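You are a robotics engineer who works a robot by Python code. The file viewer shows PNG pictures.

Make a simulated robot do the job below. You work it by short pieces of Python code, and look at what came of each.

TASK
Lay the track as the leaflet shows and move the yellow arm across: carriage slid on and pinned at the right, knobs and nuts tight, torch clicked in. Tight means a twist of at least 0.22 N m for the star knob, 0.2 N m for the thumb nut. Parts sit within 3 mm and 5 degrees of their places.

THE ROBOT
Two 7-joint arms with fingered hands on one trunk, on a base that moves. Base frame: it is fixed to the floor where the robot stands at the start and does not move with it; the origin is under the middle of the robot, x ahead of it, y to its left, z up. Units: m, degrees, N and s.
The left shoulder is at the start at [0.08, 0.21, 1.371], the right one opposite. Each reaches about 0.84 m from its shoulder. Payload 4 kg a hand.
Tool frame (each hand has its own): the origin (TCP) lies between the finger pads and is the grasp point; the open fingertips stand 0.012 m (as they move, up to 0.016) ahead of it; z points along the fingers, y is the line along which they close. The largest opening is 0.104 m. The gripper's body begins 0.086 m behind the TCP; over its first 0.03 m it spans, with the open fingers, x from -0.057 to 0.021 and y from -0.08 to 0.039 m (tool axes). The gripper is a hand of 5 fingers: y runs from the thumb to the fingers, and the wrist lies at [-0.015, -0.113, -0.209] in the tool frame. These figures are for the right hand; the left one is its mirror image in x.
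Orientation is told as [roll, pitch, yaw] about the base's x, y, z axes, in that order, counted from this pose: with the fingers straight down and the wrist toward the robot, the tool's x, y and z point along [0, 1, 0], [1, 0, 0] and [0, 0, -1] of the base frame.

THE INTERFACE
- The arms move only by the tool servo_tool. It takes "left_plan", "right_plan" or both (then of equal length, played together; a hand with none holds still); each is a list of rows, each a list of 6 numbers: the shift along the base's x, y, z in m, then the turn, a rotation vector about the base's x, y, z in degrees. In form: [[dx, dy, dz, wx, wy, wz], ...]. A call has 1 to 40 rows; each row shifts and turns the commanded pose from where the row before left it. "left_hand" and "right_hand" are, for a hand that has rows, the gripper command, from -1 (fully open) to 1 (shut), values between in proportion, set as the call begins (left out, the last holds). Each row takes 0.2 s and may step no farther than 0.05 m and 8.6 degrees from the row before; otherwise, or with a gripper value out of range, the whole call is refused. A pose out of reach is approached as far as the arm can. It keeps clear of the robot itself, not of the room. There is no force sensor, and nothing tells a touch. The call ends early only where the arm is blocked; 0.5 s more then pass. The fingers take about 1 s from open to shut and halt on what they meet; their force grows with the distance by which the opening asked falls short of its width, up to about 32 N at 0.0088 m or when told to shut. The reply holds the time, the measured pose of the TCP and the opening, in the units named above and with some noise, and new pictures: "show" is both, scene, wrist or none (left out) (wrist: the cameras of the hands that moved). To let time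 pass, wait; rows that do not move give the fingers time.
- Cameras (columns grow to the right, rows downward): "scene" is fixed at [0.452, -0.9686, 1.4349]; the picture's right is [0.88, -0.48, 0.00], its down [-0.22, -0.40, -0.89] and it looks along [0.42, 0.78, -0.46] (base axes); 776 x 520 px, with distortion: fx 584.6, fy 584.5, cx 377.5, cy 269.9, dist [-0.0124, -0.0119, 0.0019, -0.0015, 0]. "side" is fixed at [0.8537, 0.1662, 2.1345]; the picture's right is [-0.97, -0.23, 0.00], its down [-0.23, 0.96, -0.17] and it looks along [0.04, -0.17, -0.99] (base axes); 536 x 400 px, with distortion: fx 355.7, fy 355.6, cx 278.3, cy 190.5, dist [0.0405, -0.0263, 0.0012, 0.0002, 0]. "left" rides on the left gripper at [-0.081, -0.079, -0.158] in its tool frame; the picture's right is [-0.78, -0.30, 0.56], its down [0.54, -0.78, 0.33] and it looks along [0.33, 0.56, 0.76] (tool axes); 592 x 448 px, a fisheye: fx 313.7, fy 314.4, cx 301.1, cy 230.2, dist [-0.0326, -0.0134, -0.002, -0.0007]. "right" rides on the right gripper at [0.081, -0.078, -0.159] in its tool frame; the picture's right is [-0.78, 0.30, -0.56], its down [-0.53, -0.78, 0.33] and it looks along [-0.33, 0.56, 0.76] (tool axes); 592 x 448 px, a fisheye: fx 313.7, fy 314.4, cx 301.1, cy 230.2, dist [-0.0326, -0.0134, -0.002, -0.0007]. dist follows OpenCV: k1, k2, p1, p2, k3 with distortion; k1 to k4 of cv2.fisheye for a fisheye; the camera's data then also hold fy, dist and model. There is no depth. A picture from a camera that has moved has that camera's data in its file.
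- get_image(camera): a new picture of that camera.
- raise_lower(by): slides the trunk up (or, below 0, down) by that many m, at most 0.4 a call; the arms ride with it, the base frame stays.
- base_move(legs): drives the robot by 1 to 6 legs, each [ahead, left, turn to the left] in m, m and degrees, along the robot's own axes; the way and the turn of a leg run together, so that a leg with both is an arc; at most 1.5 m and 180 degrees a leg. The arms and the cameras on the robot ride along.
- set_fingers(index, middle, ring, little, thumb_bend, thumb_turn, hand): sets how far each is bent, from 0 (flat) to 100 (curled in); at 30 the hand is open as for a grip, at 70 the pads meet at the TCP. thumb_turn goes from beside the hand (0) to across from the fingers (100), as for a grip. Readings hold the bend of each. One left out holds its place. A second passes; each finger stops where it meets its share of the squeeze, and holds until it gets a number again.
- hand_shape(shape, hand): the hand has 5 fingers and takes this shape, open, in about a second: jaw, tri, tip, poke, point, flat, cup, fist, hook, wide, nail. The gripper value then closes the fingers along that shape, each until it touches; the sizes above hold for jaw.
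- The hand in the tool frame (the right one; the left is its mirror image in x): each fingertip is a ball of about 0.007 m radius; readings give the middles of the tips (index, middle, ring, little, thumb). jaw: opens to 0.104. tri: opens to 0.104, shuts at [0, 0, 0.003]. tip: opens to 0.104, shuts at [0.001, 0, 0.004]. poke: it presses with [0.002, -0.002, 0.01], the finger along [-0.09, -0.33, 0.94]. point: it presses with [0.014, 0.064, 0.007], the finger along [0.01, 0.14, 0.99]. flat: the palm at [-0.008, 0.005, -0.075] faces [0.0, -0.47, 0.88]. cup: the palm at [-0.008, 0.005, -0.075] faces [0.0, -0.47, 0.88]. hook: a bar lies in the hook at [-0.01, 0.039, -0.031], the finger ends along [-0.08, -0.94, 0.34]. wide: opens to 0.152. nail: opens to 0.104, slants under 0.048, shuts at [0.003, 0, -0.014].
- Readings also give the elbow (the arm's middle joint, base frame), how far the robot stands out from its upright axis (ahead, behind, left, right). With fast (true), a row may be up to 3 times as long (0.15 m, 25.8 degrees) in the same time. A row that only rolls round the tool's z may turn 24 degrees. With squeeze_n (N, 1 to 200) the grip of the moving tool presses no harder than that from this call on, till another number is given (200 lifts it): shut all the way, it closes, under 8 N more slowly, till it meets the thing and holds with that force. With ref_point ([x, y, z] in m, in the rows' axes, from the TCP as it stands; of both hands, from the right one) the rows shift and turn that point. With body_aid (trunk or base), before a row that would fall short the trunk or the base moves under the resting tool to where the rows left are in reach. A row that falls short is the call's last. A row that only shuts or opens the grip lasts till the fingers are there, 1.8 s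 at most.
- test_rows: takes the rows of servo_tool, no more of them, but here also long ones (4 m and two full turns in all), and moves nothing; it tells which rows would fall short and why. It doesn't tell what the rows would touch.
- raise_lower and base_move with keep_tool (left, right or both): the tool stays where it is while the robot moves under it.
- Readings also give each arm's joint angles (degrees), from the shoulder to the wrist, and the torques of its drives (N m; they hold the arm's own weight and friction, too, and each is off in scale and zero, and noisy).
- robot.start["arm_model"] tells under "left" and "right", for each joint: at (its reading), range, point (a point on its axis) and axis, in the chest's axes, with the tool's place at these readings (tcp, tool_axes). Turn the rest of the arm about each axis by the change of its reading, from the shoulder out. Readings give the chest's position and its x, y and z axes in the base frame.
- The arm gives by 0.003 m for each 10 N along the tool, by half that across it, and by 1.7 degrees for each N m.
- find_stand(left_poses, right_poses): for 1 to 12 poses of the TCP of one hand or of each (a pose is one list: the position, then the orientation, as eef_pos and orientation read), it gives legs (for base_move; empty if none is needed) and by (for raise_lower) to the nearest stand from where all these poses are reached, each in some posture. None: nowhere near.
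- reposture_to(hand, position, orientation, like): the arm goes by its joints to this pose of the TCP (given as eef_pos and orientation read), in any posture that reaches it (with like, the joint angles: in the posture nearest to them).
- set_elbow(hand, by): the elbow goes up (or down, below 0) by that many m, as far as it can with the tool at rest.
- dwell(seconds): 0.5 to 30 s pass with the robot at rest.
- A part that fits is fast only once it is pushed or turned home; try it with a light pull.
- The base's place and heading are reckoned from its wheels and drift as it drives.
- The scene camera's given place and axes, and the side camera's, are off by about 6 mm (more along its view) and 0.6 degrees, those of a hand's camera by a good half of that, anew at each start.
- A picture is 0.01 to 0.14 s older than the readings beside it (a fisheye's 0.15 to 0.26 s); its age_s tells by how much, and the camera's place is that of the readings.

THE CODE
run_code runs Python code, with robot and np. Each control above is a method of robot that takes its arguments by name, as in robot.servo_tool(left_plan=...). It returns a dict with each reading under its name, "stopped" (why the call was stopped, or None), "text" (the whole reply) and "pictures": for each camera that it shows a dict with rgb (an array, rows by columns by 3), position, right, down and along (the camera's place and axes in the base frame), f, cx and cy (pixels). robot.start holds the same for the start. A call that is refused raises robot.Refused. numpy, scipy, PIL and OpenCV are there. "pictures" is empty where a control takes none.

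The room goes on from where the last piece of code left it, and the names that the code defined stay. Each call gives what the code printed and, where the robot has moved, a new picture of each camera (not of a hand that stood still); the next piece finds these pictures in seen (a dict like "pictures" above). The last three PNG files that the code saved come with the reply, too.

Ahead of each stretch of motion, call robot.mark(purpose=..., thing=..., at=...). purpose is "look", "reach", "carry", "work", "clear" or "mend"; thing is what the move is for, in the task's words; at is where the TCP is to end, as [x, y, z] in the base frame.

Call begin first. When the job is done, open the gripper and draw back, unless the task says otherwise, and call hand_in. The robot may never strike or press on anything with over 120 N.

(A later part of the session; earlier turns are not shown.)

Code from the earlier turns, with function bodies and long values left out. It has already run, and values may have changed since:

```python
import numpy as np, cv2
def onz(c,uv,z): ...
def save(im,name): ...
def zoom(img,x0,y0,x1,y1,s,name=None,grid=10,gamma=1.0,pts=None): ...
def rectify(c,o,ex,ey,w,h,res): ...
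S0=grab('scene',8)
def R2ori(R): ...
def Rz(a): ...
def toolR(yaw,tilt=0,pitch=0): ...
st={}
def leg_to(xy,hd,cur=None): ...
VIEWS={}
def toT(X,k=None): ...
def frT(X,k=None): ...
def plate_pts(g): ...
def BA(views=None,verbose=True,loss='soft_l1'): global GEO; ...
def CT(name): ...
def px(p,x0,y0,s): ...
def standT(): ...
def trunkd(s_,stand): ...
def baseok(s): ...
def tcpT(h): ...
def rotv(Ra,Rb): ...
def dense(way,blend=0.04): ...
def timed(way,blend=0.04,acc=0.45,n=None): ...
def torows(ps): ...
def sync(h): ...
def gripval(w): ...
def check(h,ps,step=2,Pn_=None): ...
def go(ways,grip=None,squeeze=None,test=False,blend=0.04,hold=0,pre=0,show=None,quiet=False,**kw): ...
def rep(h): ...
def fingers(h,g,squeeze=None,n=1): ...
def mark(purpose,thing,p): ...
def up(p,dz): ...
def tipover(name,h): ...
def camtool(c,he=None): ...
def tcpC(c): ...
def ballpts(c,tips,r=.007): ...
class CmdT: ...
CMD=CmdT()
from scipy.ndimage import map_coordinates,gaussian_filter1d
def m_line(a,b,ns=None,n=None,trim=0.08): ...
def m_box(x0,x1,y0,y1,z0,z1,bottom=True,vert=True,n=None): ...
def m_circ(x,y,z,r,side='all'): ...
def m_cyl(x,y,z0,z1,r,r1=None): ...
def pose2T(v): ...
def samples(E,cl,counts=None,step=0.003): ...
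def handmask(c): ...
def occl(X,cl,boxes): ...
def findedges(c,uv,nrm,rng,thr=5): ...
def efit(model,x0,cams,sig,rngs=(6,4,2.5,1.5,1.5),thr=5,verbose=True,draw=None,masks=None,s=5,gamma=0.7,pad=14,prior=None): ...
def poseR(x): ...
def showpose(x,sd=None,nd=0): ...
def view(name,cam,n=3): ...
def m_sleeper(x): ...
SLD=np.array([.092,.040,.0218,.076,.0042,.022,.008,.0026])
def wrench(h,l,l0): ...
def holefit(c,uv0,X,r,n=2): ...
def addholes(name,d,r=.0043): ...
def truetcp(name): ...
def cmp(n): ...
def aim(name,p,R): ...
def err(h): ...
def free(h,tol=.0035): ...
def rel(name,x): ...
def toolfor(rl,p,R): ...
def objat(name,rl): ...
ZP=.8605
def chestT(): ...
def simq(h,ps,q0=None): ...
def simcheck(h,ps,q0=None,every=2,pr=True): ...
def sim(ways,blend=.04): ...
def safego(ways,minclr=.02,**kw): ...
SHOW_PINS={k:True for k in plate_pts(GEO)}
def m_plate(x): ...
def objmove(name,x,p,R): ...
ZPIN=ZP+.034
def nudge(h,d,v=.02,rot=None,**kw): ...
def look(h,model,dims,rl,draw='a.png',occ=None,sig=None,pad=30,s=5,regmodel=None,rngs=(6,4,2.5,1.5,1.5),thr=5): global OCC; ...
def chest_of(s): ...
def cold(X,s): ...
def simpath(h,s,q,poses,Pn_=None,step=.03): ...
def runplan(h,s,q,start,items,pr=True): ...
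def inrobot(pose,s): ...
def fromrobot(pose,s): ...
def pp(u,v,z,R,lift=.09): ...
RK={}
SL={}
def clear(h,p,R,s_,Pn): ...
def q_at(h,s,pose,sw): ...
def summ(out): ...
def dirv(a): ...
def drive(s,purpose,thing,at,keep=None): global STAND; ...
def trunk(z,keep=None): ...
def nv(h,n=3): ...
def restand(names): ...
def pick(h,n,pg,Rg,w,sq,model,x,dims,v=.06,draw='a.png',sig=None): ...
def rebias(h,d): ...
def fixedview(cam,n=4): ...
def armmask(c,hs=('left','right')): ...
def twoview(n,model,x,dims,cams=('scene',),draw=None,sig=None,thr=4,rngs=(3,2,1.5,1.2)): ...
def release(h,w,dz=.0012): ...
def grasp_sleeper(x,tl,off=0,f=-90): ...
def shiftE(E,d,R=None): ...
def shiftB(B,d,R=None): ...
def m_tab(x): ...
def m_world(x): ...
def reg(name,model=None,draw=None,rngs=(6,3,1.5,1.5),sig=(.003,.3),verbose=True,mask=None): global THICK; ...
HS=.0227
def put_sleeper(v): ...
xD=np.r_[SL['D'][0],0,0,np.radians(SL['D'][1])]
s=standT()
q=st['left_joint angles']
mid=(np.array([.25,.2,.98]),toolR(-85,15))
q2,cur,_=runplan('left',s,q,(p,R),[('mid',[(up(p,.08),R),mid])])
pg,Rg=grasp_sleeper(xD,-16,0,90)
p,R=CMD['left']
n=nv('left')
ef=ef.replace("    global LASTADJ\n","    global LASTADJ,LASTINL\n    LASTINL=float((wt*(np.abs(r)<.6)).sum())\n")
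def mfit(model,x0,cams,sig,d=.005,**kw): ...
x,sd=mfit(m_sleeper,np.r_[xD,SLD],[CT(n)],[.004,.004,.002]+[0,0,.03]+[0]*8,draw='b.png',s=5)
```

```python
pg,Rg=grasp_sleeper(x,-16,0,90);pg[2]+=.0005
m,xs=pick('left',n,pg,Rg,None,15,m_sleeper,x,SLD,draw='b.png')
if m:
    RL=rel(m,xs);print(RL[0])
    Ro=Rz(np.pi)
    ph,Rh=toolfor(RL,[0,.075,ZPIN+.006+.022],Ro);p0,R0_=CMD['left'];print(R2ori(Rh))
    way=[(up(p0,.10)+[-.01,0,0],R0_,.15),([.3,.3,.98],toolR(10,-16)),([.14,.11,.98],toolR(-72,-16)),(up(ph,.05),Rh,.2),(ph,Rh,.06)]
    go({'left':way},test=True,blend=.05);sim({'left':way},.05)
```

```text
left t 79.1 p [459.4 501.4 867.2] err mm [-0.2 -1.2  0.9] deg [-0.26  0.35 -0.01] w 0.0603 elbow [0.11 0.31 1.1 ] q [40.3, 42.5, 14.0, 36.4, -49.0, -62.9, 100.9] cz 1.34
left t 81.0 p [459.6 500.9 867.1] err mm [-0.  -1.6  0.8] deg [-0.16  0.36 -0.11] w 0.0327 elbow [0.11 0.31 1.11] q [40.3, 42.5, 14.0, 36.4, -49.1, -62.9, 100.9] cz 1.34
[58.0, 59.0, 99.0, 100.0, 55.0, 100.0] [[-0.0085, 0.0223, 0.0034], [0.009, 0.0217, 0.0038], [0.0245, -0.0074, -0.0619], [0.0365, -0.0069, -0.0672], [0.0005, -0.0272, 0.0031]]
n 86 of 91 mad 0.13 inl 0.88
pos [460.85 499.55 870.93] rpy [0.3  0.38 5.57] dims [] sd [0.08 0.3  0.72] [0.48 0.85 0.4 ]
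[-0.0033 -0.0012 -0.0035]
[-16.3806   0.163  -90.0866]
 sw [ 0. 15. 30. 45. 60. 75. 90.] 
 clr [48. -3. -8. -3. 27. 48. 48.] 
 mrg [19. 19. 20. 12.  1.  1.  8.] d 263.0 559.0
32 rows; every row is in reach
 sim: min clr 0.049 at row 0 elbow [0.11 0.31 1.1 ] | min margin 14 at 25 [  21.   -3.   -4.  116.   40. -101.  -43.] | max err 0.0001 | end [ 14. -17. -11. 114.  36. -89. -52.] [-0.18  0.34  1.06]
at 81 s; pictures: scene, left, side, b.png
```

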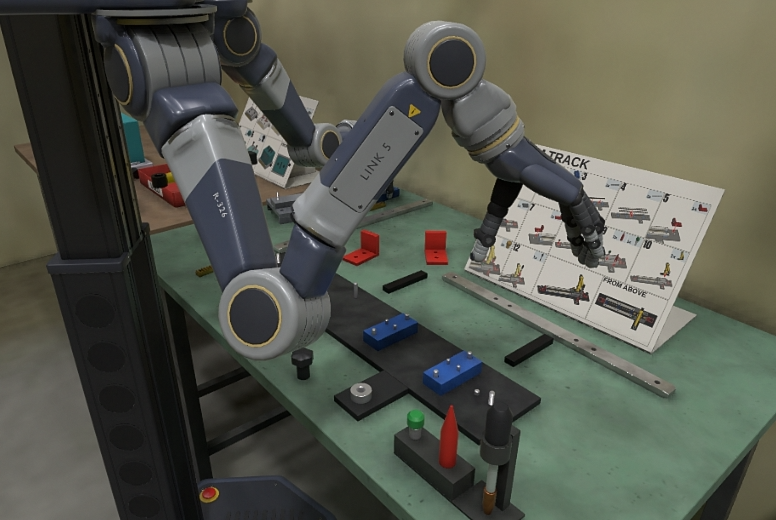

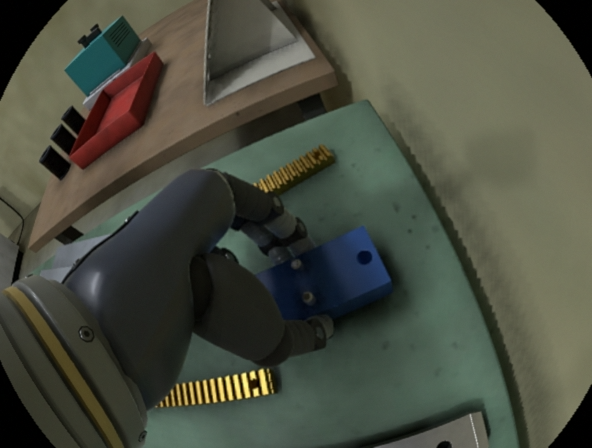

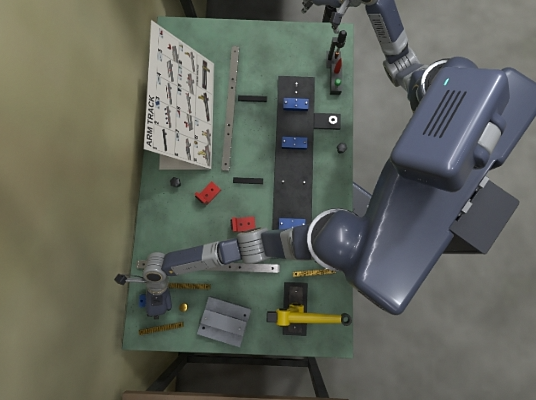

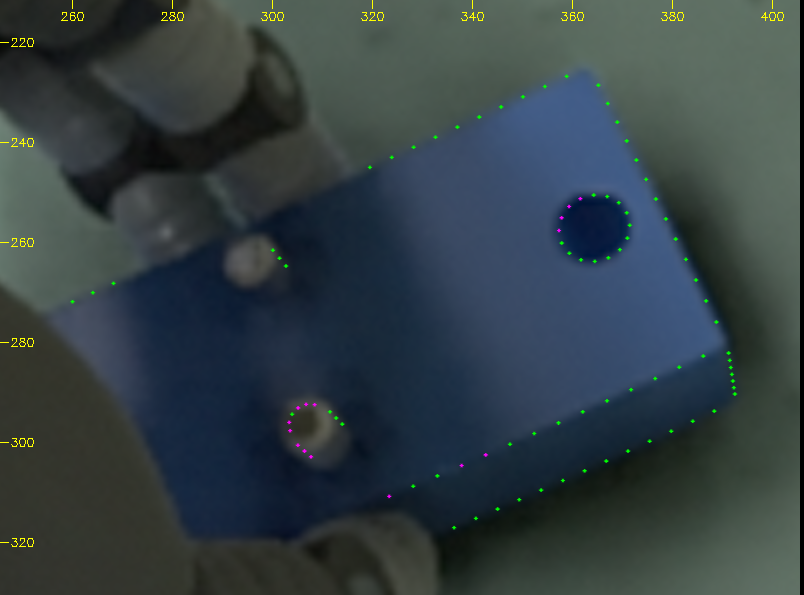

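```python
SLD[7]=.003
mark('carry','blue sleeper',up(ph,-.04))
safego({'left':way},hold=3,blend=.05)
n,xs=look('left',m_sleeper,SLD,RL,draw='both')
x2=twoview(n,m_sleeper,xs,SLD,draw='b.png')
```

```text
sim: min clr 0.049 at row 0 elbow [0.11 0.31 1.1 ] | min margin 14 at 25 [  21.   -3.   -4.  116.   40. -101.  -43.] | max err 0.0001 | end [ 14. -17. -11. 114.  36. -89. -52.] [-0.18  0.34  1.06]
left t 88.7 p [  0.9  71.8 919.2] err mm [-1.3 -2.   1. ] deg [0.24 0.02 0.12] w 0.0317 elbow [-0.18  0.34  1.06] q [13.9, -17.2, -11.1, 114.1, 35.6, -88.8, -51.0] cz 1.3385
n 629 of 629 mad 0.15 inl 0.96
L31 [  1.9  72.7 919.5] cmd [ 0.3  1.2 -1.3] [-0.31  0.22  0.05] cam [-0.1 -2.5 -2.2] [-0.01  0.1   0.15] read [-1.  -0.8 -0.3] [-0.07  0.24  0.17]
n 88 of 91 mad 0.11 inl 0.89
pos [ -0.44  73.8  923.16] rpy [ -0.8    0.84 180.15] dims [] sd [0.08 0.24 0.58] [0.4  0.72 0.34]
 slip mm [0.  0.  0.7] deg [ 0.4  0.6 -0.3] torq [0.38, 0.63, -0.04, 5.17, 1.1, 0.35, -0.05]
n 102 of 105 mad 0.1 inl 0.86
pos [ -0.45  73.73 923.01] rpy [ -0.78   0.84 180.14] dims [] sd [0.08 0.17 0.39] [0.38 0.51 0.26]
at 89 s; pictures: scene, left, side, r.png, a.png, b.png
```

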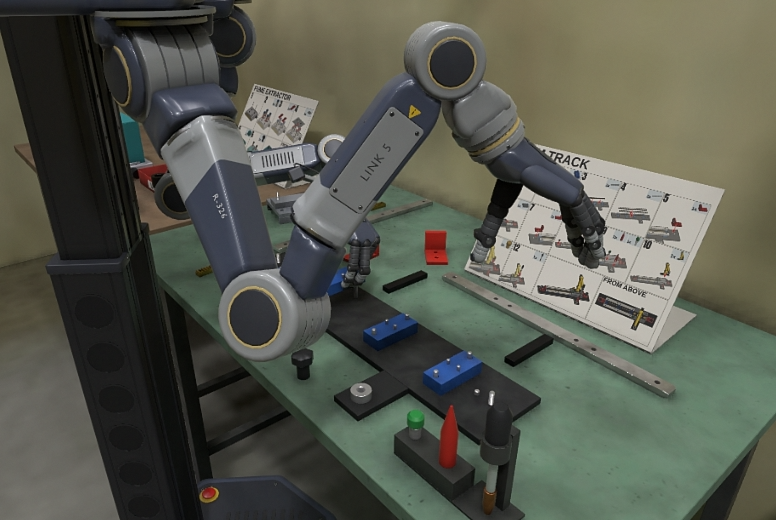

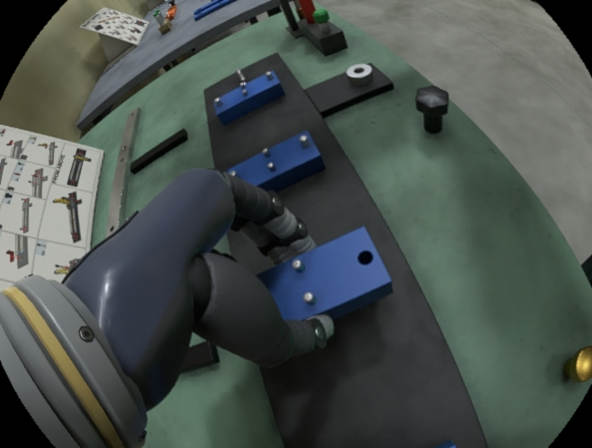

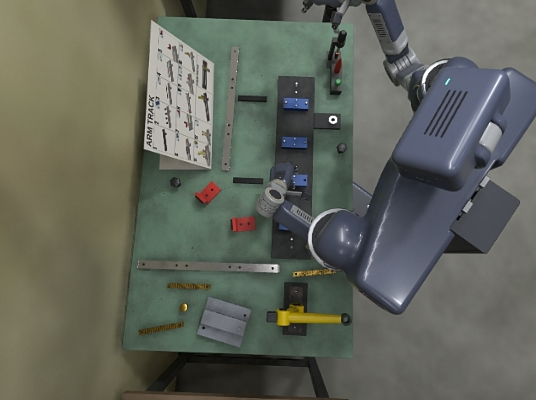

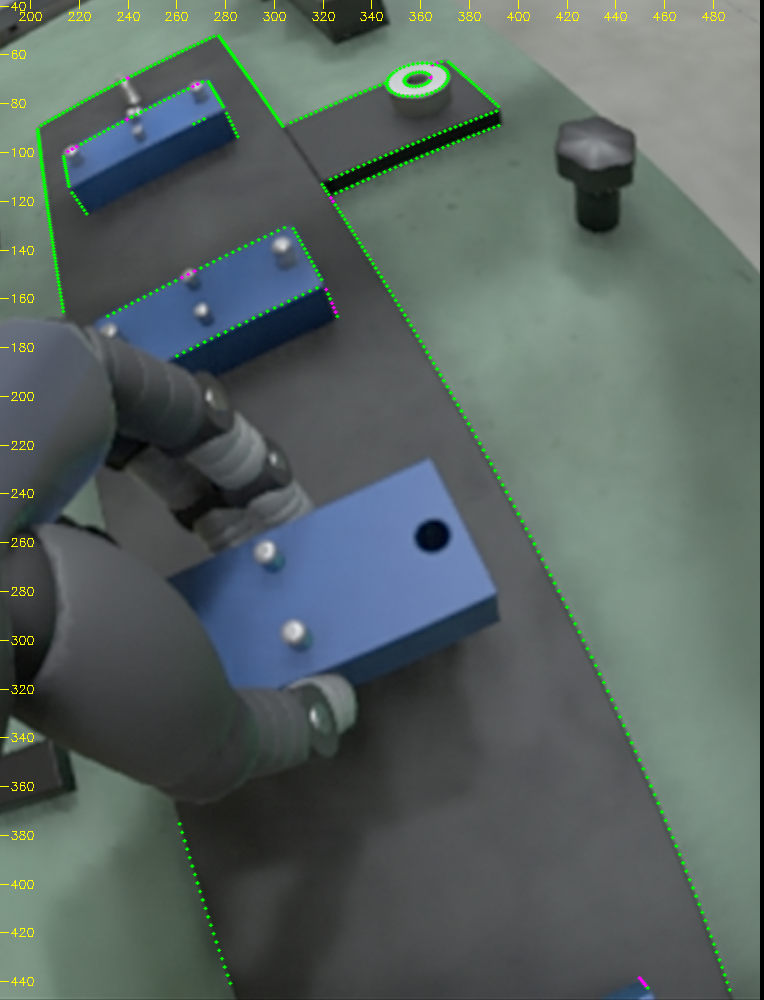

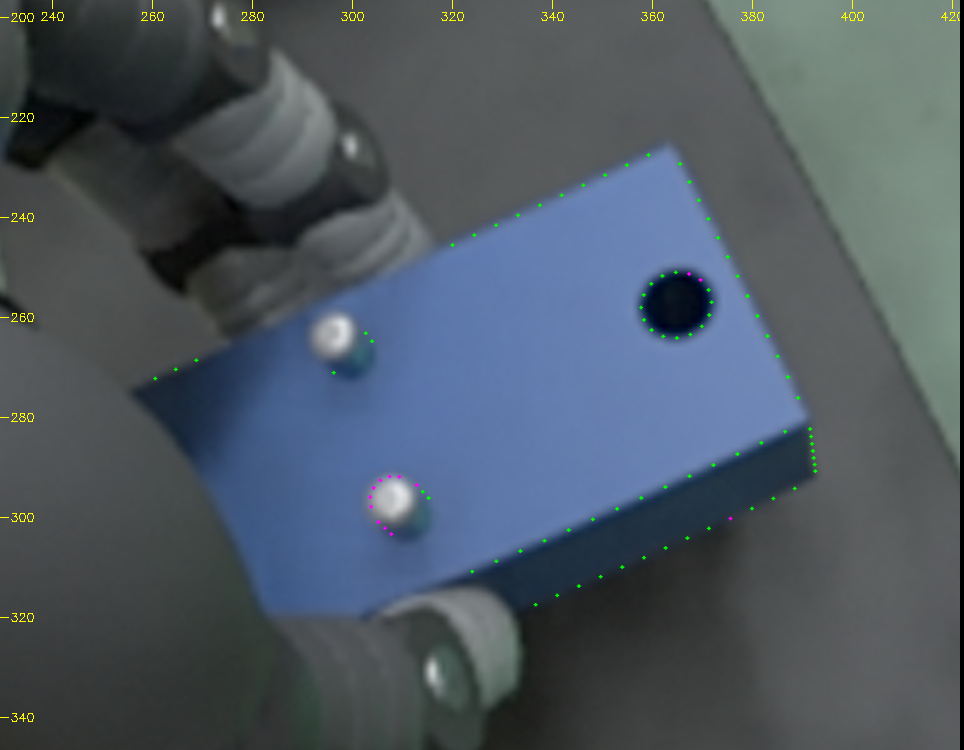

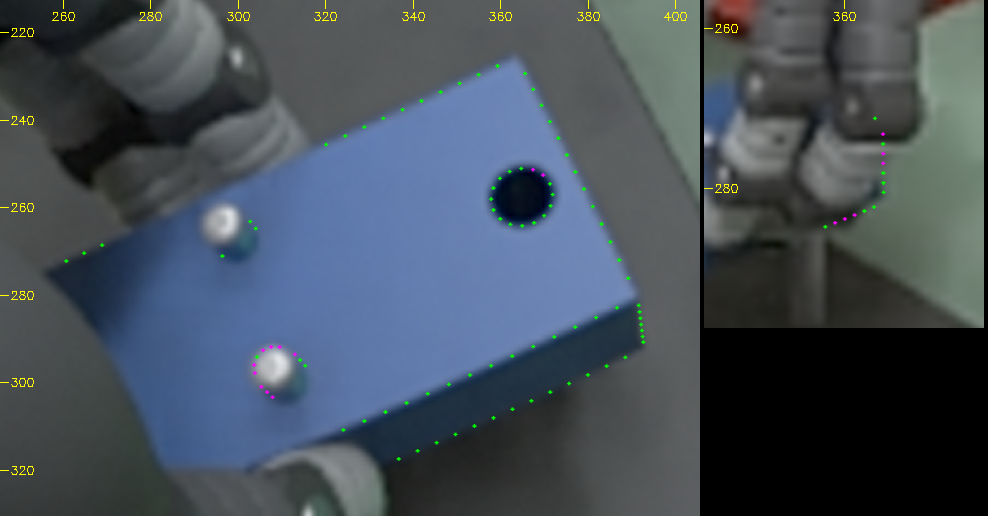

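```python
RL=rel(n,xs)
p1,R1_=objmove(n,xs,[0,.075,ZPIN-.004+.022],Ro);print(p1-CMD['left'][0])
mark('work','blue sleeper',up(p1,-.03))
go({'left':[(up(p1,.007),R1_,.015,.001),(p1,R1_,.015)]},hold=2)
n,xs=look('left',m_sleeper,SLD,RL,draw=None)
if xs[2]-.022<ZPIN-.002 and abs(xs[4])<.03:
    p,R=CMD['left'];go({'left':[(up(p,-(xs[2]-ZP-HS)-.0015),R,.05)]},hold=2)
    n,xs=look('left',m_sleeper,SLD,RL,draw=None)
```

```text
[ 0.0004  0.0011 -0.0107]
left t 90.2 p [  2.4  73.3 909.7] err mm [-0.2 -1.7  2.2] deg [ 0.24 -0.12  0.18] w 0.0317 elbow [-0.18  0.34  1.06] q [14.5, -17.3, -9.9, 112.0, 37.3, -88.1, -53.4] cz 1.338
n 626 of 630 mad 0.15 inl 0.95
L32 [  3.1  74.4 910. ] cmd [-0.5  0.5 -2.5] [-0.22  0.18 -0.09] cam [-0.5 -1.9 -0.1] [-0.07  0.05  0.21] read [-0.7 -1.1 -0.3] [0.02 0.05 0.09]
n 90 of 92 mad 0.13 inl 0.91
pos [  0.53  75.51 913.9 ] rpy [   0.26    0.15 -179.82] dims [] sd [0.09 0.26 0.58] [0.38 0.72 0.36]
 slip mm [-0.3  0.1 -0.2] deg [-0.2  0.2  0. ] torq [0.35, 1.09, 0.27, 4.38, 0.17, 0.31, -0.17]
left t 91.5 p [  1.7  72.3 877.8] err mm [-0.8 -2.7  2.5] deg [ 0.24 -0.12  0.18] w 0.0317 elbow [-0.18  0.34  1.06] q [14.3, -18.0, -9.5, 106.3, 37.7, -83.2, -57.5] cz 1.3381
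n 657 of 663 mad 0.17 inl 0.95
L33 [  3.   74.2 878.4] cmd [-0.5  0.8 -3.1] [-0.23  0.15 -0.06] cam [-2.  -2.1 -1.2] [-0.04  0.04  0.18] read [-1.3 -1.9 -0.6] [0.01 0.03 0.12]
n 86 of 92 mad 0.16 inl 0.81
pos [  0.37  75.22 882.59] rpy [   0.13    0.02 -180.09] dims [] sd [0.11 0.3  0.72] [0.42 0.82 0.39]
 slip mm [-0.5  0.2 -0.4] deg [0.  0.1 0.2] torq [0.63, 0.96, 0.4, 3.4, -0.03, 0.48, -0.31]
at 92 s; pictures: scene, left, side
```

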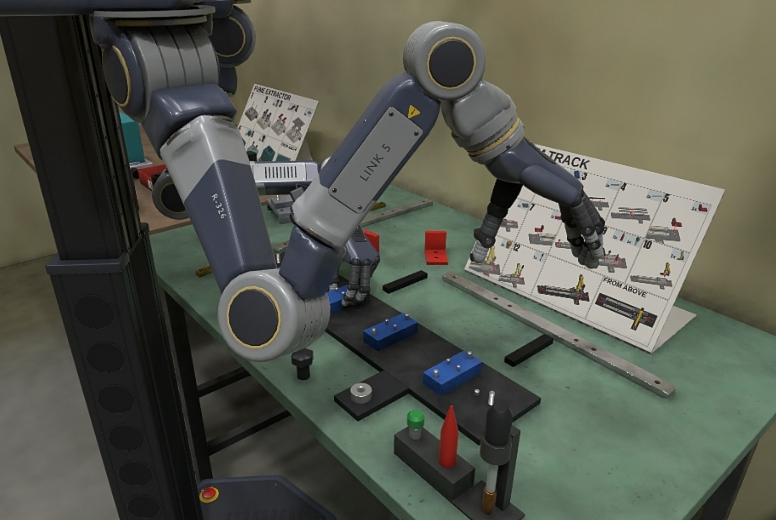

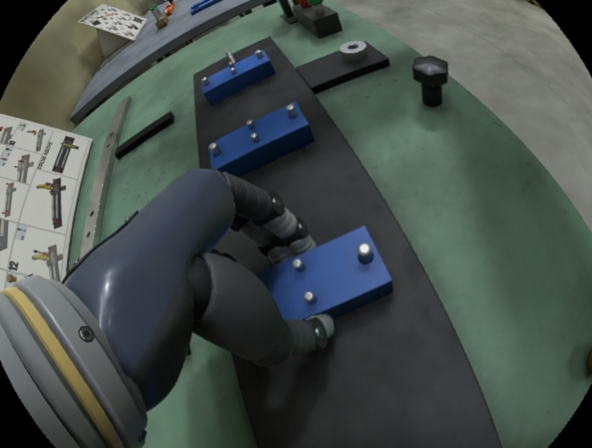

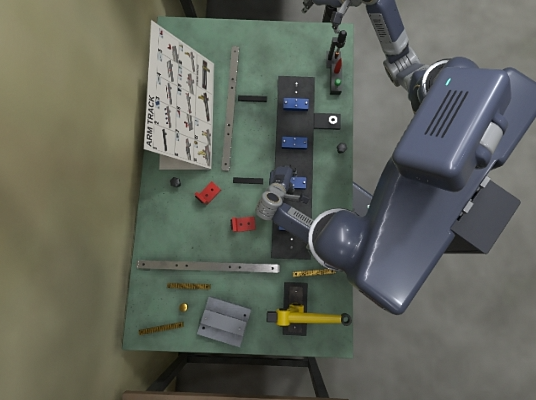

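```python
SHOW_PINS['P2n']=SHOW_PINS['P2f']=False;put_sleeper(.075)
print([k for k in VIEWS])
a=zoom(VIEWS['L30']['rgb'],150,355,300,420,8,None,10,.7);b=zoom(VIEWS['L30']['rgb'],230,135,380,200,8,None,10,.7)
save(np.vstack([a,b]),'a.png')
a=zoom(VIEWS['L24']['rgb'],130,370,280,448,8,None,10,.7);b=zoom(S0['rgb'],185,240,285,285,12,None,10,.7)
save(np.vstack([a,b]),'b.png')
zoom(VIEWS['L6']['rgb'],480,370,592,448,10,'c.png',10,.7)
```

```text
['L0', 'R0', 'R1', 'L1', 'S0', 'T0', 'L2', 'L3', 'T1', 'S1', 'L4', 'L5', 'L6', 'L7', 'L11', 'L12', 'L13', 'L14', 'L15', 'L16', 'R17', 'L18', 'L19', 'L20', 'L21', 'L22', 'L23', 'L24', 'L25', 'L26', 'L27', 'L28', 'L29', 'L30', 'L31', 'L32', 'L33']
at 92 s; pictures: a.png, b.png, c.png
```

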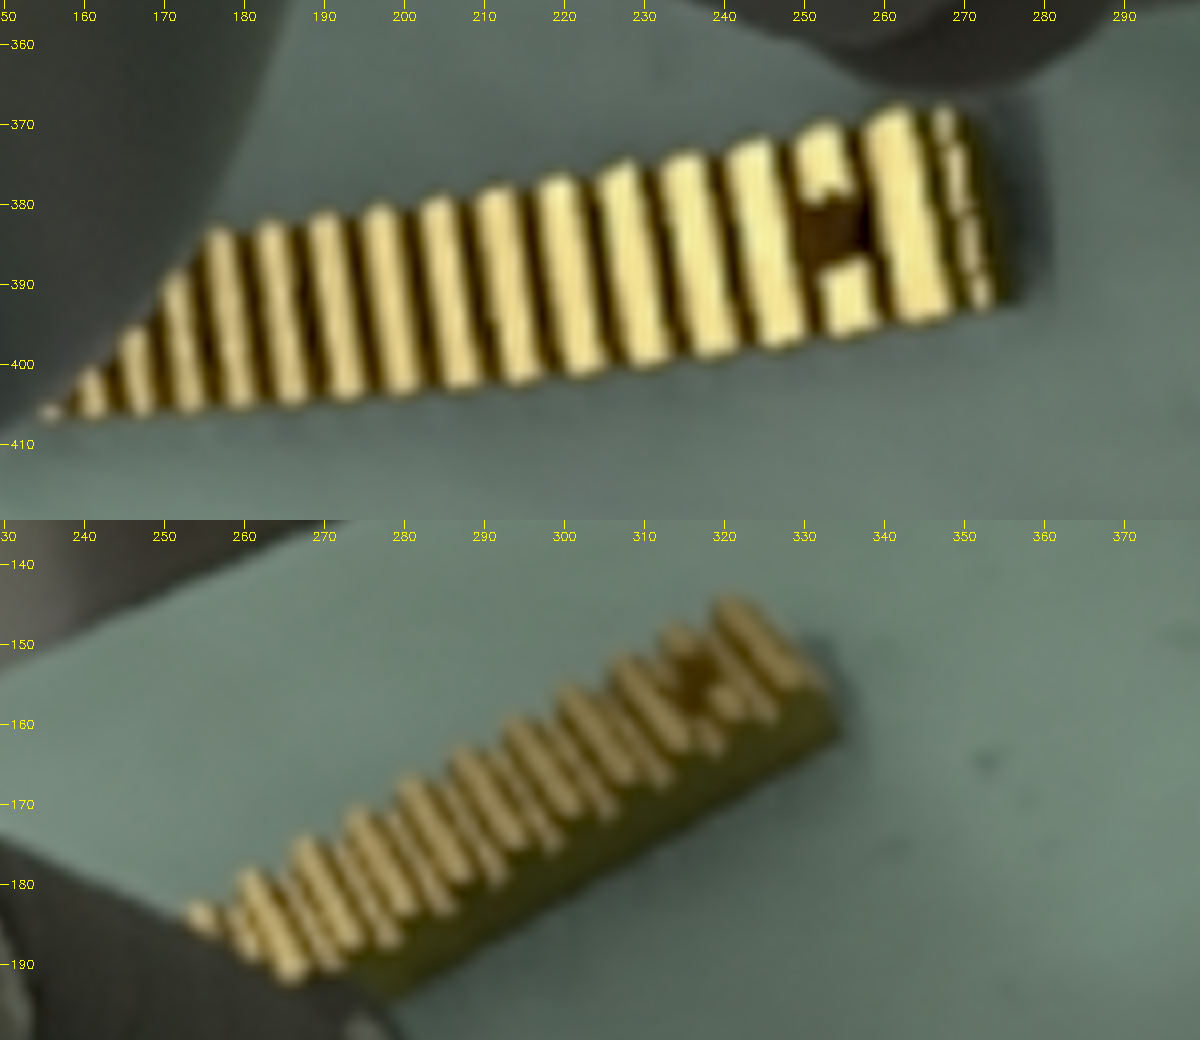

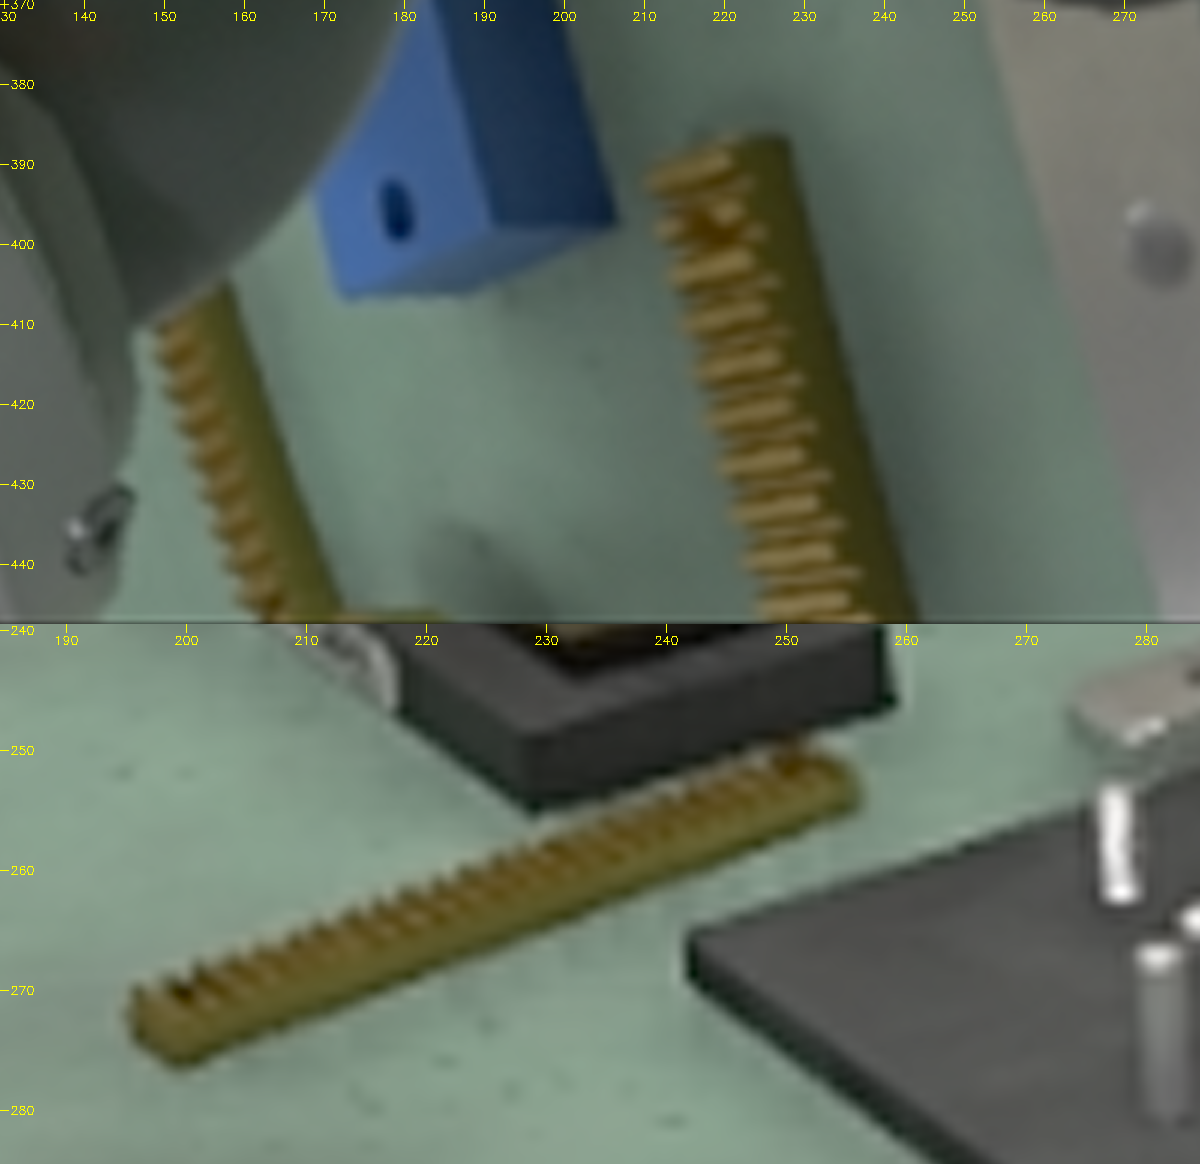

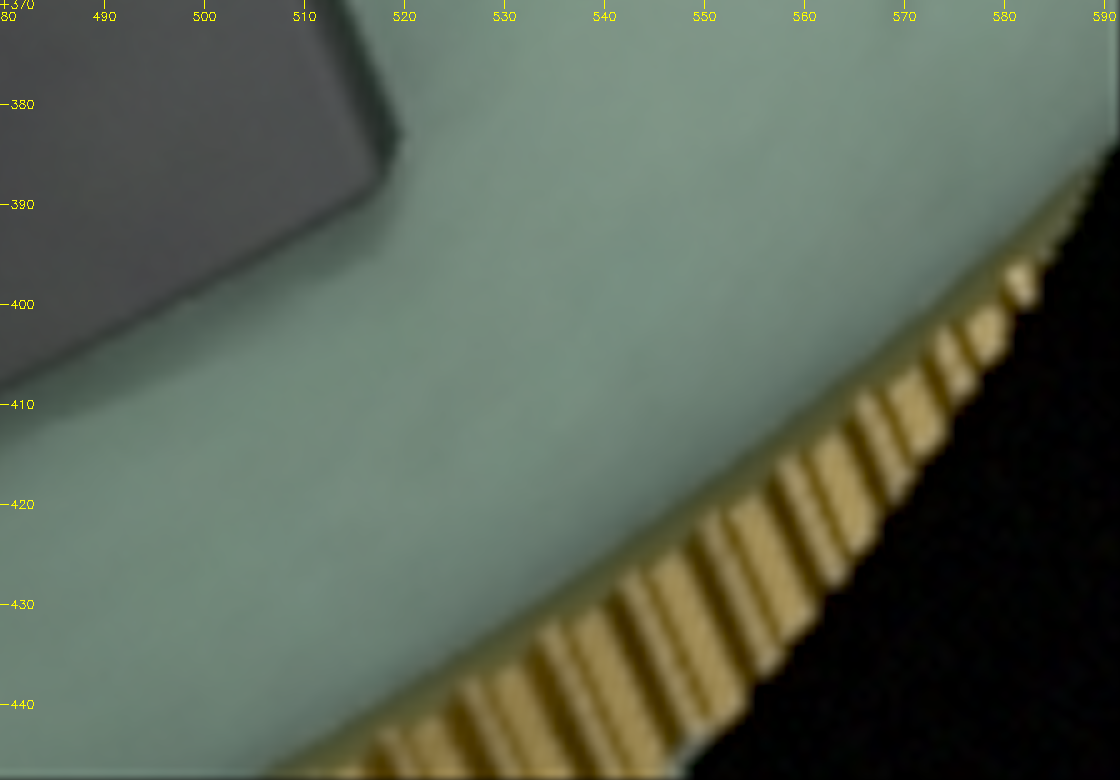

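```python
c=CT('L30');zt=.8709-.022
for z in(zt+.011,):
    im=rectify(c,[.33,.465,z],[1,0,0],[0,-1,0],.11,.035,.0001);save(im,'a.png')
    pr=im[100:130].mean((0,2));from scipy.signal import find_peaks
    pk=find_peaks(gaussian_filter1d(pr,6),prominence=10)[0];print(pk,np.diff(pk))
c=CT('L24');a=rectify(c,[.33,.47,.8708-.022],[1,0,0],[0,-1,0],.11,.04,.0001);b=rectify(c,[.33,.47,.8708-.011],[1,0,0],[0,-1,0],.11,.04,.0001);save(np.vstack([a,b])*1.3,'b.png')
def m_rackbox(x):
    L,W,H=x[6:9];return x[:3],poseR(x),m_box(-L/2,L/2,-W/2,W/2,0,H),[(-L/2,L/2,-W/2,W/2,0,H)]
THICK=.003
x,sd=efit(m_rackbox,np.r_[RK['k1'][0][:2],.851,0,0,np.radians(RK['k1'][1]),.148,.016,.011],[CT('S0'),CT('T0'),CT('L0'),CT('R0')],[.002,.002,.001,0,0,.02,.002,.002,.002],rngs=(2,1.5,1.2),draw='c.png',s=6);showpose(x,sd);THICK=.022
```

```text
[136 198 260 321 383 446 508 570 631 694 755 812 882 928] [62 62 61 62 63 62 62 61 63 61 57 70 46]
n 456 of 456 mad 0.1 inl 0.97
pos [-82.52 389.04 849.09] rpy [0.   0.   6.72] dims [147.61  15.42  10.04] sd [0.27 0.11 0.23] [0.   0.   0.11]
at 92 s; pictures: a.png, b.png, c.png
```

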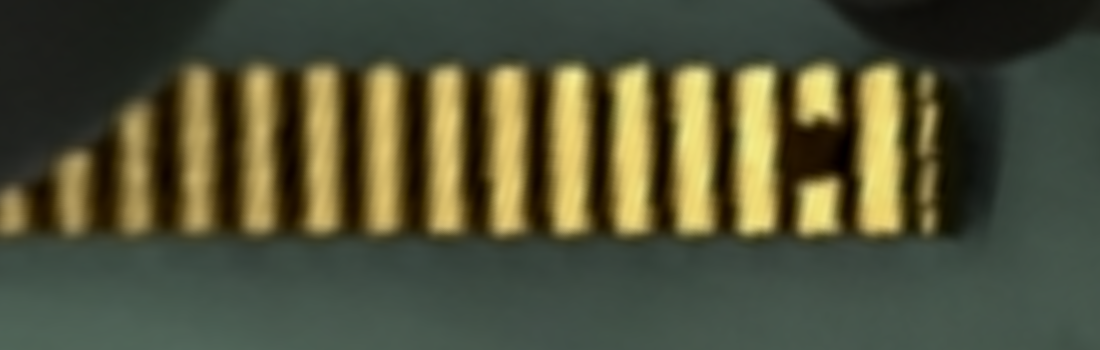

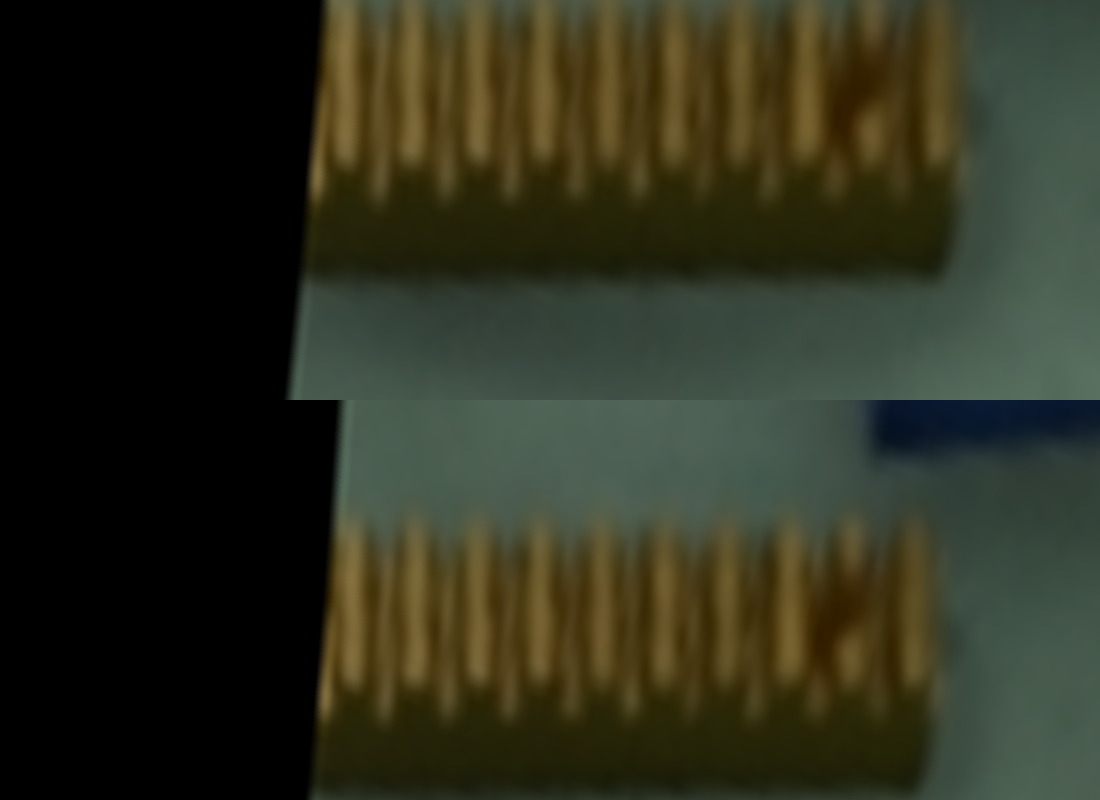

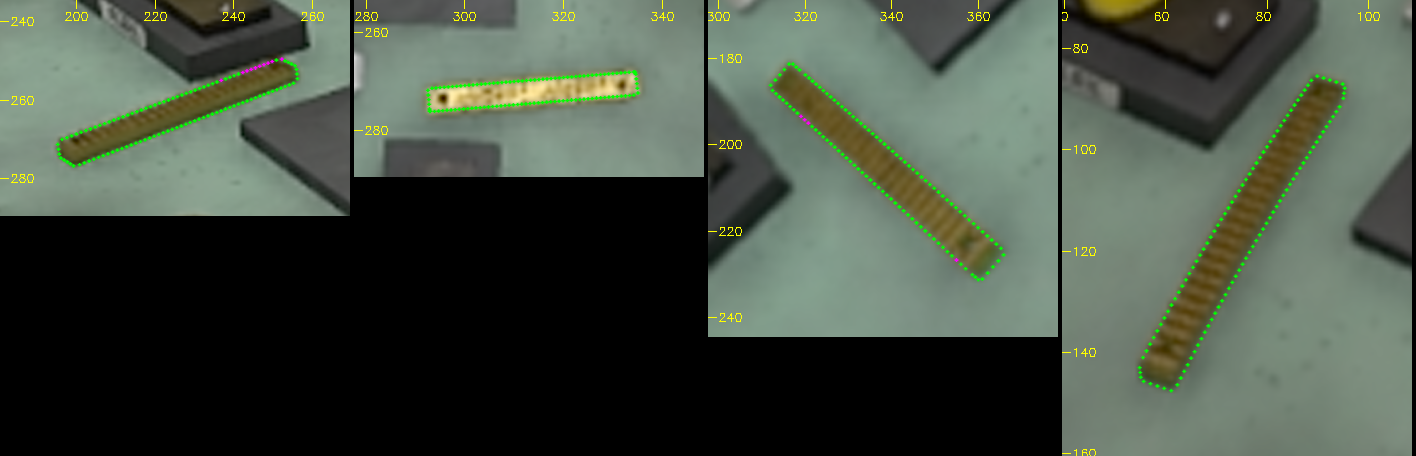

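```python
p,R=CMD['left'];s=standT();q=np.array(st['left_joint angles'])
def rackpose(k,f,off=0,z=.861):
    c,a=RK[k];return np.r_[c[:2],z]+off*dirv(a),toolR(a+f)
pg,Rg=rackpose('k2',90)
q1,cur,_=runplan('left',s,q,(p,R),[('to k2',[(up(p,.08),R),(np.array([.2,.22,.98]),toolR(0,0)),(up(pg,.09),Rg),(pg,Rg),(up(pg,.09),Rg)])])
def setz(s,z): s=np.array(s,float);s[3]=z;return s
for v in(-.15,0,.15):
  for f in(0,179):
    print('slot',v,f);runplan('left',s,q1,cur,[('put',[(np.array([.18,(v+.3)/2,.96]),toolR((f+90)/2)),(np.array([0,v,.95]),toolR(f)),(np.array([0,v,.894]),toolR(f))])])
for s3 in[(-.40,.10,-20,1.34),(-.45,.10,-15,1.34),(-.40,.0,-20,1.34),(-.42,.0,-35,1.34)]:
    c3=fromrobot(inrobot(cur,s),s3);print(s3,c3[0])
    for v in(-.15,0,.15): runplan('left',s3,q1,c3,[('put %g'%v,[(np.array([0,v,.95]),toolR(0)),(np.array([0,v,.894]),toolR(0))])])
```

```text
to k2 {'clr': 77, 'col': 21, 'mg': 16, 'j': 4, 'q4': 61, 'err': np.float64(0.0)} [ 41.  30.  -1.  74. -37. -98.  77.]
slot -0.15 0
   put {'clr': 80, 'col': 153, 'mg': 0, 'j': 6, 'q4': 62, 'err': np.float64(0.1)} [-52.  31. -12.  62. -31. -97.  95.]
slot -0.15 179
   put {'clr': 100, 'col': 183, 'mg': 0, 'j': 6, 'q4': 60, 'err': np.float64(111.3)} [-55.  88. 136.  73. -76. -72. 172.]
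slot 0 0
   put {'clr': 77, 'col': 131, 'mg': 1, 'j': 6, 'q4': 80, 'err': np.float64(0.0)} [ -14.    3.  -50.   97.  -35. -102.   92.]
slot 0 179
   put {'clr': 99, 'col': 192, 'mg': 0, 'j': 6, 'q4': 76, 'err': np.float64(48.9)} [-51.  94. 144.  84. -93. -71. 172.]
slot 0.15 0
   put {'clr': 46, 'col': 43, 'mg': 12, 'j': 6, 'q4': 81, 'err': np.float64(0.0)} [ -7. -40. -31. 119. -56. -72.  77.]
slot 0.15 179
   put {'clr': 98, 'col': 157, 'mg': 0, 'j': 6, 'q4': 77, 'err': np.float64(0.1)} [ -68.   61.  123.  102.  -62. -104.  164.]
(-0.4, 0.1, -20, 1.34) [0.1231 0.5295 0.9529]
   put -0.15 {'clr': -20, 'col': 141, 'mg': 7, 'j': 6, 'q4': 63, 'err': np.float64(0.0)} [-27.  34. -42.  63. -14. -87.  85.]
   put 0 {'clr': -21, 'col': 105, 'mg': 16, 'j': 6, 'q4': 81, 'err': np.float64(0.0)} [ -1.   4. -43.  95. -30. -82.  64.]
   put 0.15 {'clr': -26, 'col': 45, 'mg': 17, 'j': 6, 'q4': 81, 'err': np.float64(0.0)} [ 15. -23. -22. 114. -26. -59.  29.]
(-0.45, 0.1, -15, 1.34) [0.0337 0.5734 0.9529]
   put -0.15 {'clr': -57, 'col': 153, 'mg': 8, 'j': 6, 'q4': 51, 'err': np.float64(0.0)} [-30.  41. -40.  52. -11. -79.  81.]
   put 0 {'clr': -58, 'col': 129, 'mg': 16, 'j': 6, 'q4': 80, 'err': np.float64(0.0)} [ -4.  15. -42.  86. -22. -79.  62.]
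   put 0.15 {'clr': -57, 'col': 84, 'mg': 17, 'j': 6, 'q4': 81, 'err': np.float64(0.0)} [ 16.  -8. -27. 105. -21. -64.  28.]
(-0.4, 0.0, -20, 1.34) [0.1231 0.4295 0.9529]
   put -0.15 {'clr': 41, 'col': 120, 'mg': 15, 'j': 6, 'q4': 80, 'err': np.float64(0.0)} [ -9.  15. -45.  86. -25. -86.  73.]
   put 0 {'clr': 38, 'col': 66, 'mg': 17, 'j': 6, 'q4': 81, 'err': np.float64(0.0)} [ 10. -16. -30. 109. -32. -67.  42.]
   put 0.15 {'clr': 30, 'col': 2, 'mg': 17, 'j': 6, 'q4': 81, 'err': np.float64(0.0)} [ 28. -29.  -6. 118.  -1. -52.  -3.]
(-0.42, 0.0, -35, 1.34) [0.1964 0.2795 0.9529]
   put -0.15 {'clr': 79, 'col': 124, 'mg': 16, 'j': 6, 'q4': 80, 'err': np.float64(0.0)} [  4.   3. -36.  96. -32. -83.  67.]
   put 0 {'clr': 79, 'col': 32, 'mg': 17, 'j': 6, 'q4': 81, 'err': np.float64(0.0)} [ 20. -25. -18. 115. -29. -61.  37.]
   put 0.15 {'clr': 79, 'col': -39, 'mg': 17, 'j': 4, 'q4': 81, 'err': np.float64(0.0)} [ 40. -32.   7. 119.  12. -51. -14.]
at 92 s; pictures: none, as the robot has not moved
```

```python
zoom(VIEWS['R17']['rgb'],220,40,380,260,5,'a.png',20,.45)
for cz in(1.27,1.29):
  s2=setz(s,cz)
  for off in(0,-.015):
    pg,Rg=rackpose('k3',90,off);pre=(np.array([.3,.36,.97]),toolR(70))
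    qq,cur,_=runplan('left',s,q,(p,R),[('pre',[(up(p,.08),R),(np.array([.2,.22,.98]),toolR(0,0)),pre])],False)
    print(cz,off);qq,cur,_=runplan('left',s2,qq,fromrobot(inrobot(pre,s),s2),[('k3',[(up(pg,.06),Rg),(pg,Rg),(up(pg,.07),Rg),(np.array([.3,.36,.94]),toolR(70))])])
    for v in(-.15,0,.15): runplan('left',s2,qq,cur,[('put %g'%v,[(np.array([.15,(v+.3)/2,.94]),toolR(30)),(np.array([0,v,.93]),toolR(0)),(np.array([0,v,.894]),toolR(0))])])
pr,Rr=CMD['right'];qr=st['right_joint angles'];pg,Rg=rackpose('k1',90)
runplan('right',s,qr,(pr,Rr),[('k1',[(np.array([0,-.1,1.05]),toolR(20)),(np.array([-.06,.25,.97]),toolR(85)),(up(pg,.07),Rg),(pg,Rg)]),('put',[(up(pg,.07),Rg),(np.array([0,.15,.94]),toolR(0)),(np.array([0,.15,.894]),toolR(0))])]);
```

```text
1.27 0
   k3 {'clr': 19, 'col': 208, 'mg': 7, 'j': 6, 'q4': 18, 'err': np.float64(0.1)} [  35.   20.   -8.  101.  -35. -108.   63.]
   put -0.15 {'clr': 10, 'col': 124, 'mg': 0, 'j': 6, 'q4': 71, 'err': np.float64(0.1)} [ -65.   34.   10.   71.  -44. -102.   82.]
   put 0 {'clr': 9, 'col': 73, 'mg': 0, 'j': 6, 'q4': 105, 'err': np.float64(3.4)} [-103.    9.   46.  106.  -46. -108.   76.]
   put 0.15 {'clr': 9, 'col': 42, 'mg': 7, 'j': 6, 'q4': 107, 'err': np.float64(0.0)} [ -5. -40. -39. 130. -58. -83.  69.]
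1.27 -0.015
   k3 {'clr': 19, 'col': 206, 'mg': 7, 'j': 6, 'q4': 28, 'err': np.float64(0.0)} [  35.   20.   -8.  101.  -35. -108.   63.]
   put -0.15 {'clr': 10, 'col': 124, 'mg': 0, 'j': 6, 'q4': 71, 'err': np.float64(0.1)} [ -65.   34.   10.   71.  -44. -102.   82.]
   put 0 {'clr': 9, 'col': 73, 'mg': 0, 'j': 6, 'q4': 105, 'err': np.float64(3.4)} [-103.    9.   46.  106.  -46. -108.   76.]
   put 0.15 {'clr': 9, 'col': 42, 'mg': 7, 'j': 6, 'q4': 107, 'err': np.float64(0.0)} [ -5. -40. -39. 130. -58. -83.  69.]
1.29 0
   k3 {'clr': 19, 'col': 199, 'mg': 10, 'j': 6, 'q4': 12, 'err': np.float64(0.1)} [  35.   17.   -8.   99.  -35. -105.   65.]
   put -0.15 {'clr': 30, 'col': 139, 'mg': 0, 'j': 6, 'q4': 68, 'err': np.float64(0.1)} [ -56.   32.   -6.   69.  -35. -103.   88.]
   put 0 {'clr': 29, 'col': 112, 'mg': 0, 'j': 6, 'q4': 103, 'err': np.float64(0.5)} [ -57.    5.   -5.  103.  -39. -109.   84.]
   put 0.15 {'clr': 29, 'col': 37, 'mg': 10, 'j': 6, 'q4': 105, 'err': np.float64(0.0)} [ -3. -42. -37. 127. -58. -78.  70.]
1.29 -0.015
   k3 {'clr': 32, 'col': 199, 'mg': 10, 'j': 6, 'q4': 23, 'err': np.float64(0.1)} [  35.   17.   -8.   99.  -35. -105.   65.]
   put -0.15 {'clr': 30, 'col': 139, 'mg': 0, 'j': 6, 'q4': 68, 'err': np.float64(0.1)} [ -56.   32.   -6.   69.  -35. -103.   88.]
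   put 0 {'clr': 29, 'col': 112, 'mg': 0, 'j': 6, 'q4': 103, 'err': np.float64(0.5)} [ -57.    5.   -5.  103.  -39. -109.   84.]
   put 0.15 {'clr': 29, 'col': 37, 'mg': 10, 'j': 6, 'q4': 105, 'err': np.float64(0.0)} [ -3. -42. -37. 127. -58. -78.  70.]
   k1 {'clr': 44, 'col': 79, 'mg': 9, 'j': 6, 'q4': 60, 'err': np.float64(0.0)} [-52.  39. -66.  61.  56. -48. -34.]
   put {'clr': 44, 'col': 65, 'mg': 33, 'j': 6, 'q4': 64, 'err': np.float64(0.0)} [-14.   1. -62.  98. -24. -71.  44.]
at 92 s; pictures: a.png
```

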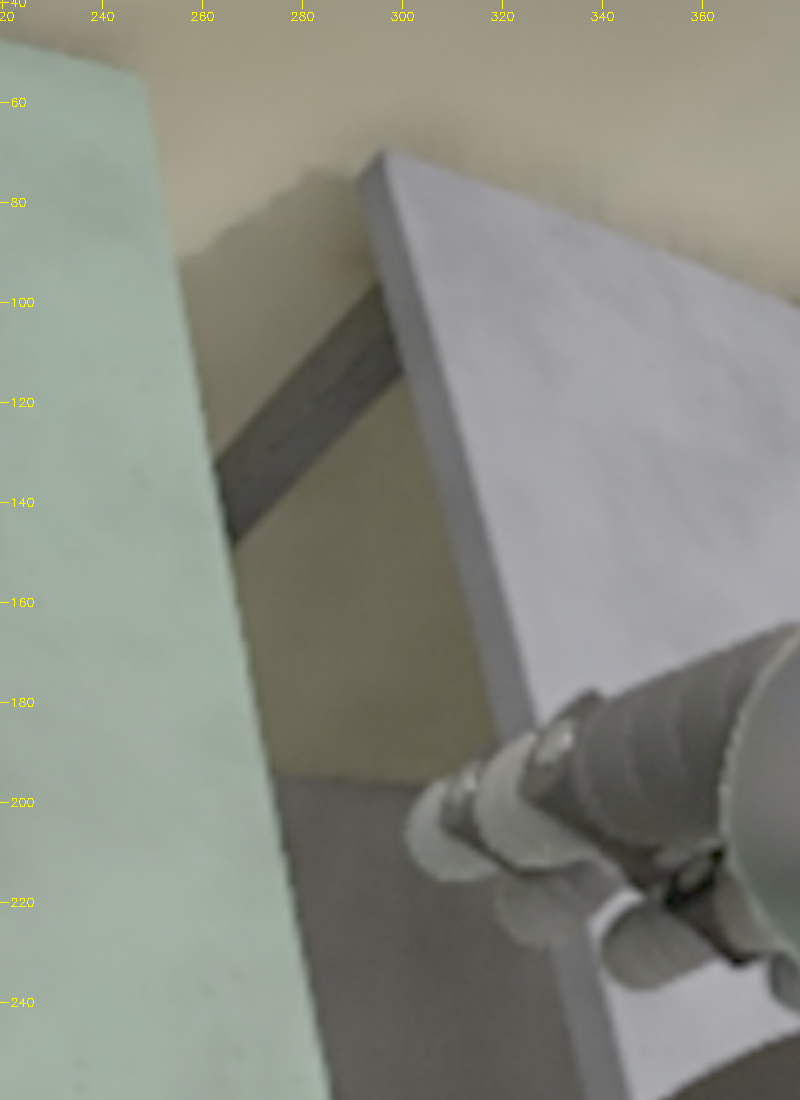

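```python
print(onz(CT('R17'),[(276,194.6),(300,196.6)],0))
ZT=.8505
pg,Rg=rackpose('k2',90,0,ZT+.0112)
mark('clear','blue sleeper',up(CMD['left'][0],.08))
release('left',.056)
p,R=CMD['left']
mark('reach','brass rack',pg)
go({'left':[(up(p,.04),R,.12)]},quiet=True) if False else None
safego({'left':[(up(p,.075),R,.15),(np.array([.14,.15,.96]),toolR(-50,-8)),(np.array([.28,.30,.96]),toolR(30,0)),(up(pg,.085),Rg),(up(pg,.035),Rg,.1)]},hold=2,blend=.05)
n=nv('left')
zoom(VIEWS[n]['rgb'],220,200,480,380,5,'a.png',20,.7)
```

```text
[[ 0.5788 -1.1827  0.    ]
 [ 0.5767 -1.3461  0.    ]]
 sim: min clr 0.078 at row 18 elbow [-0.08  0.3   1.04] | min margin 19 at 24 [ 37.  27.   4.  78. -38. -96.  73.] | max err 0.0001 | end [ 38.  28.   5.  67. -39. -89.  82.] [0.04 0.3  1.06]
left t 99.2 p [350.1 447.  897.3] err mm [-0.6 -2.8  0.6] deg [-0.1  -0.1   0.07] w 0.0578 elbow [0.04 0.3  1.06] q [37.9, 27.1, 4.1, 67.5, -38.4, -89.4, 82.0] cz 1.3405
at 99 s; pictures: scene, left, side, a.png
```

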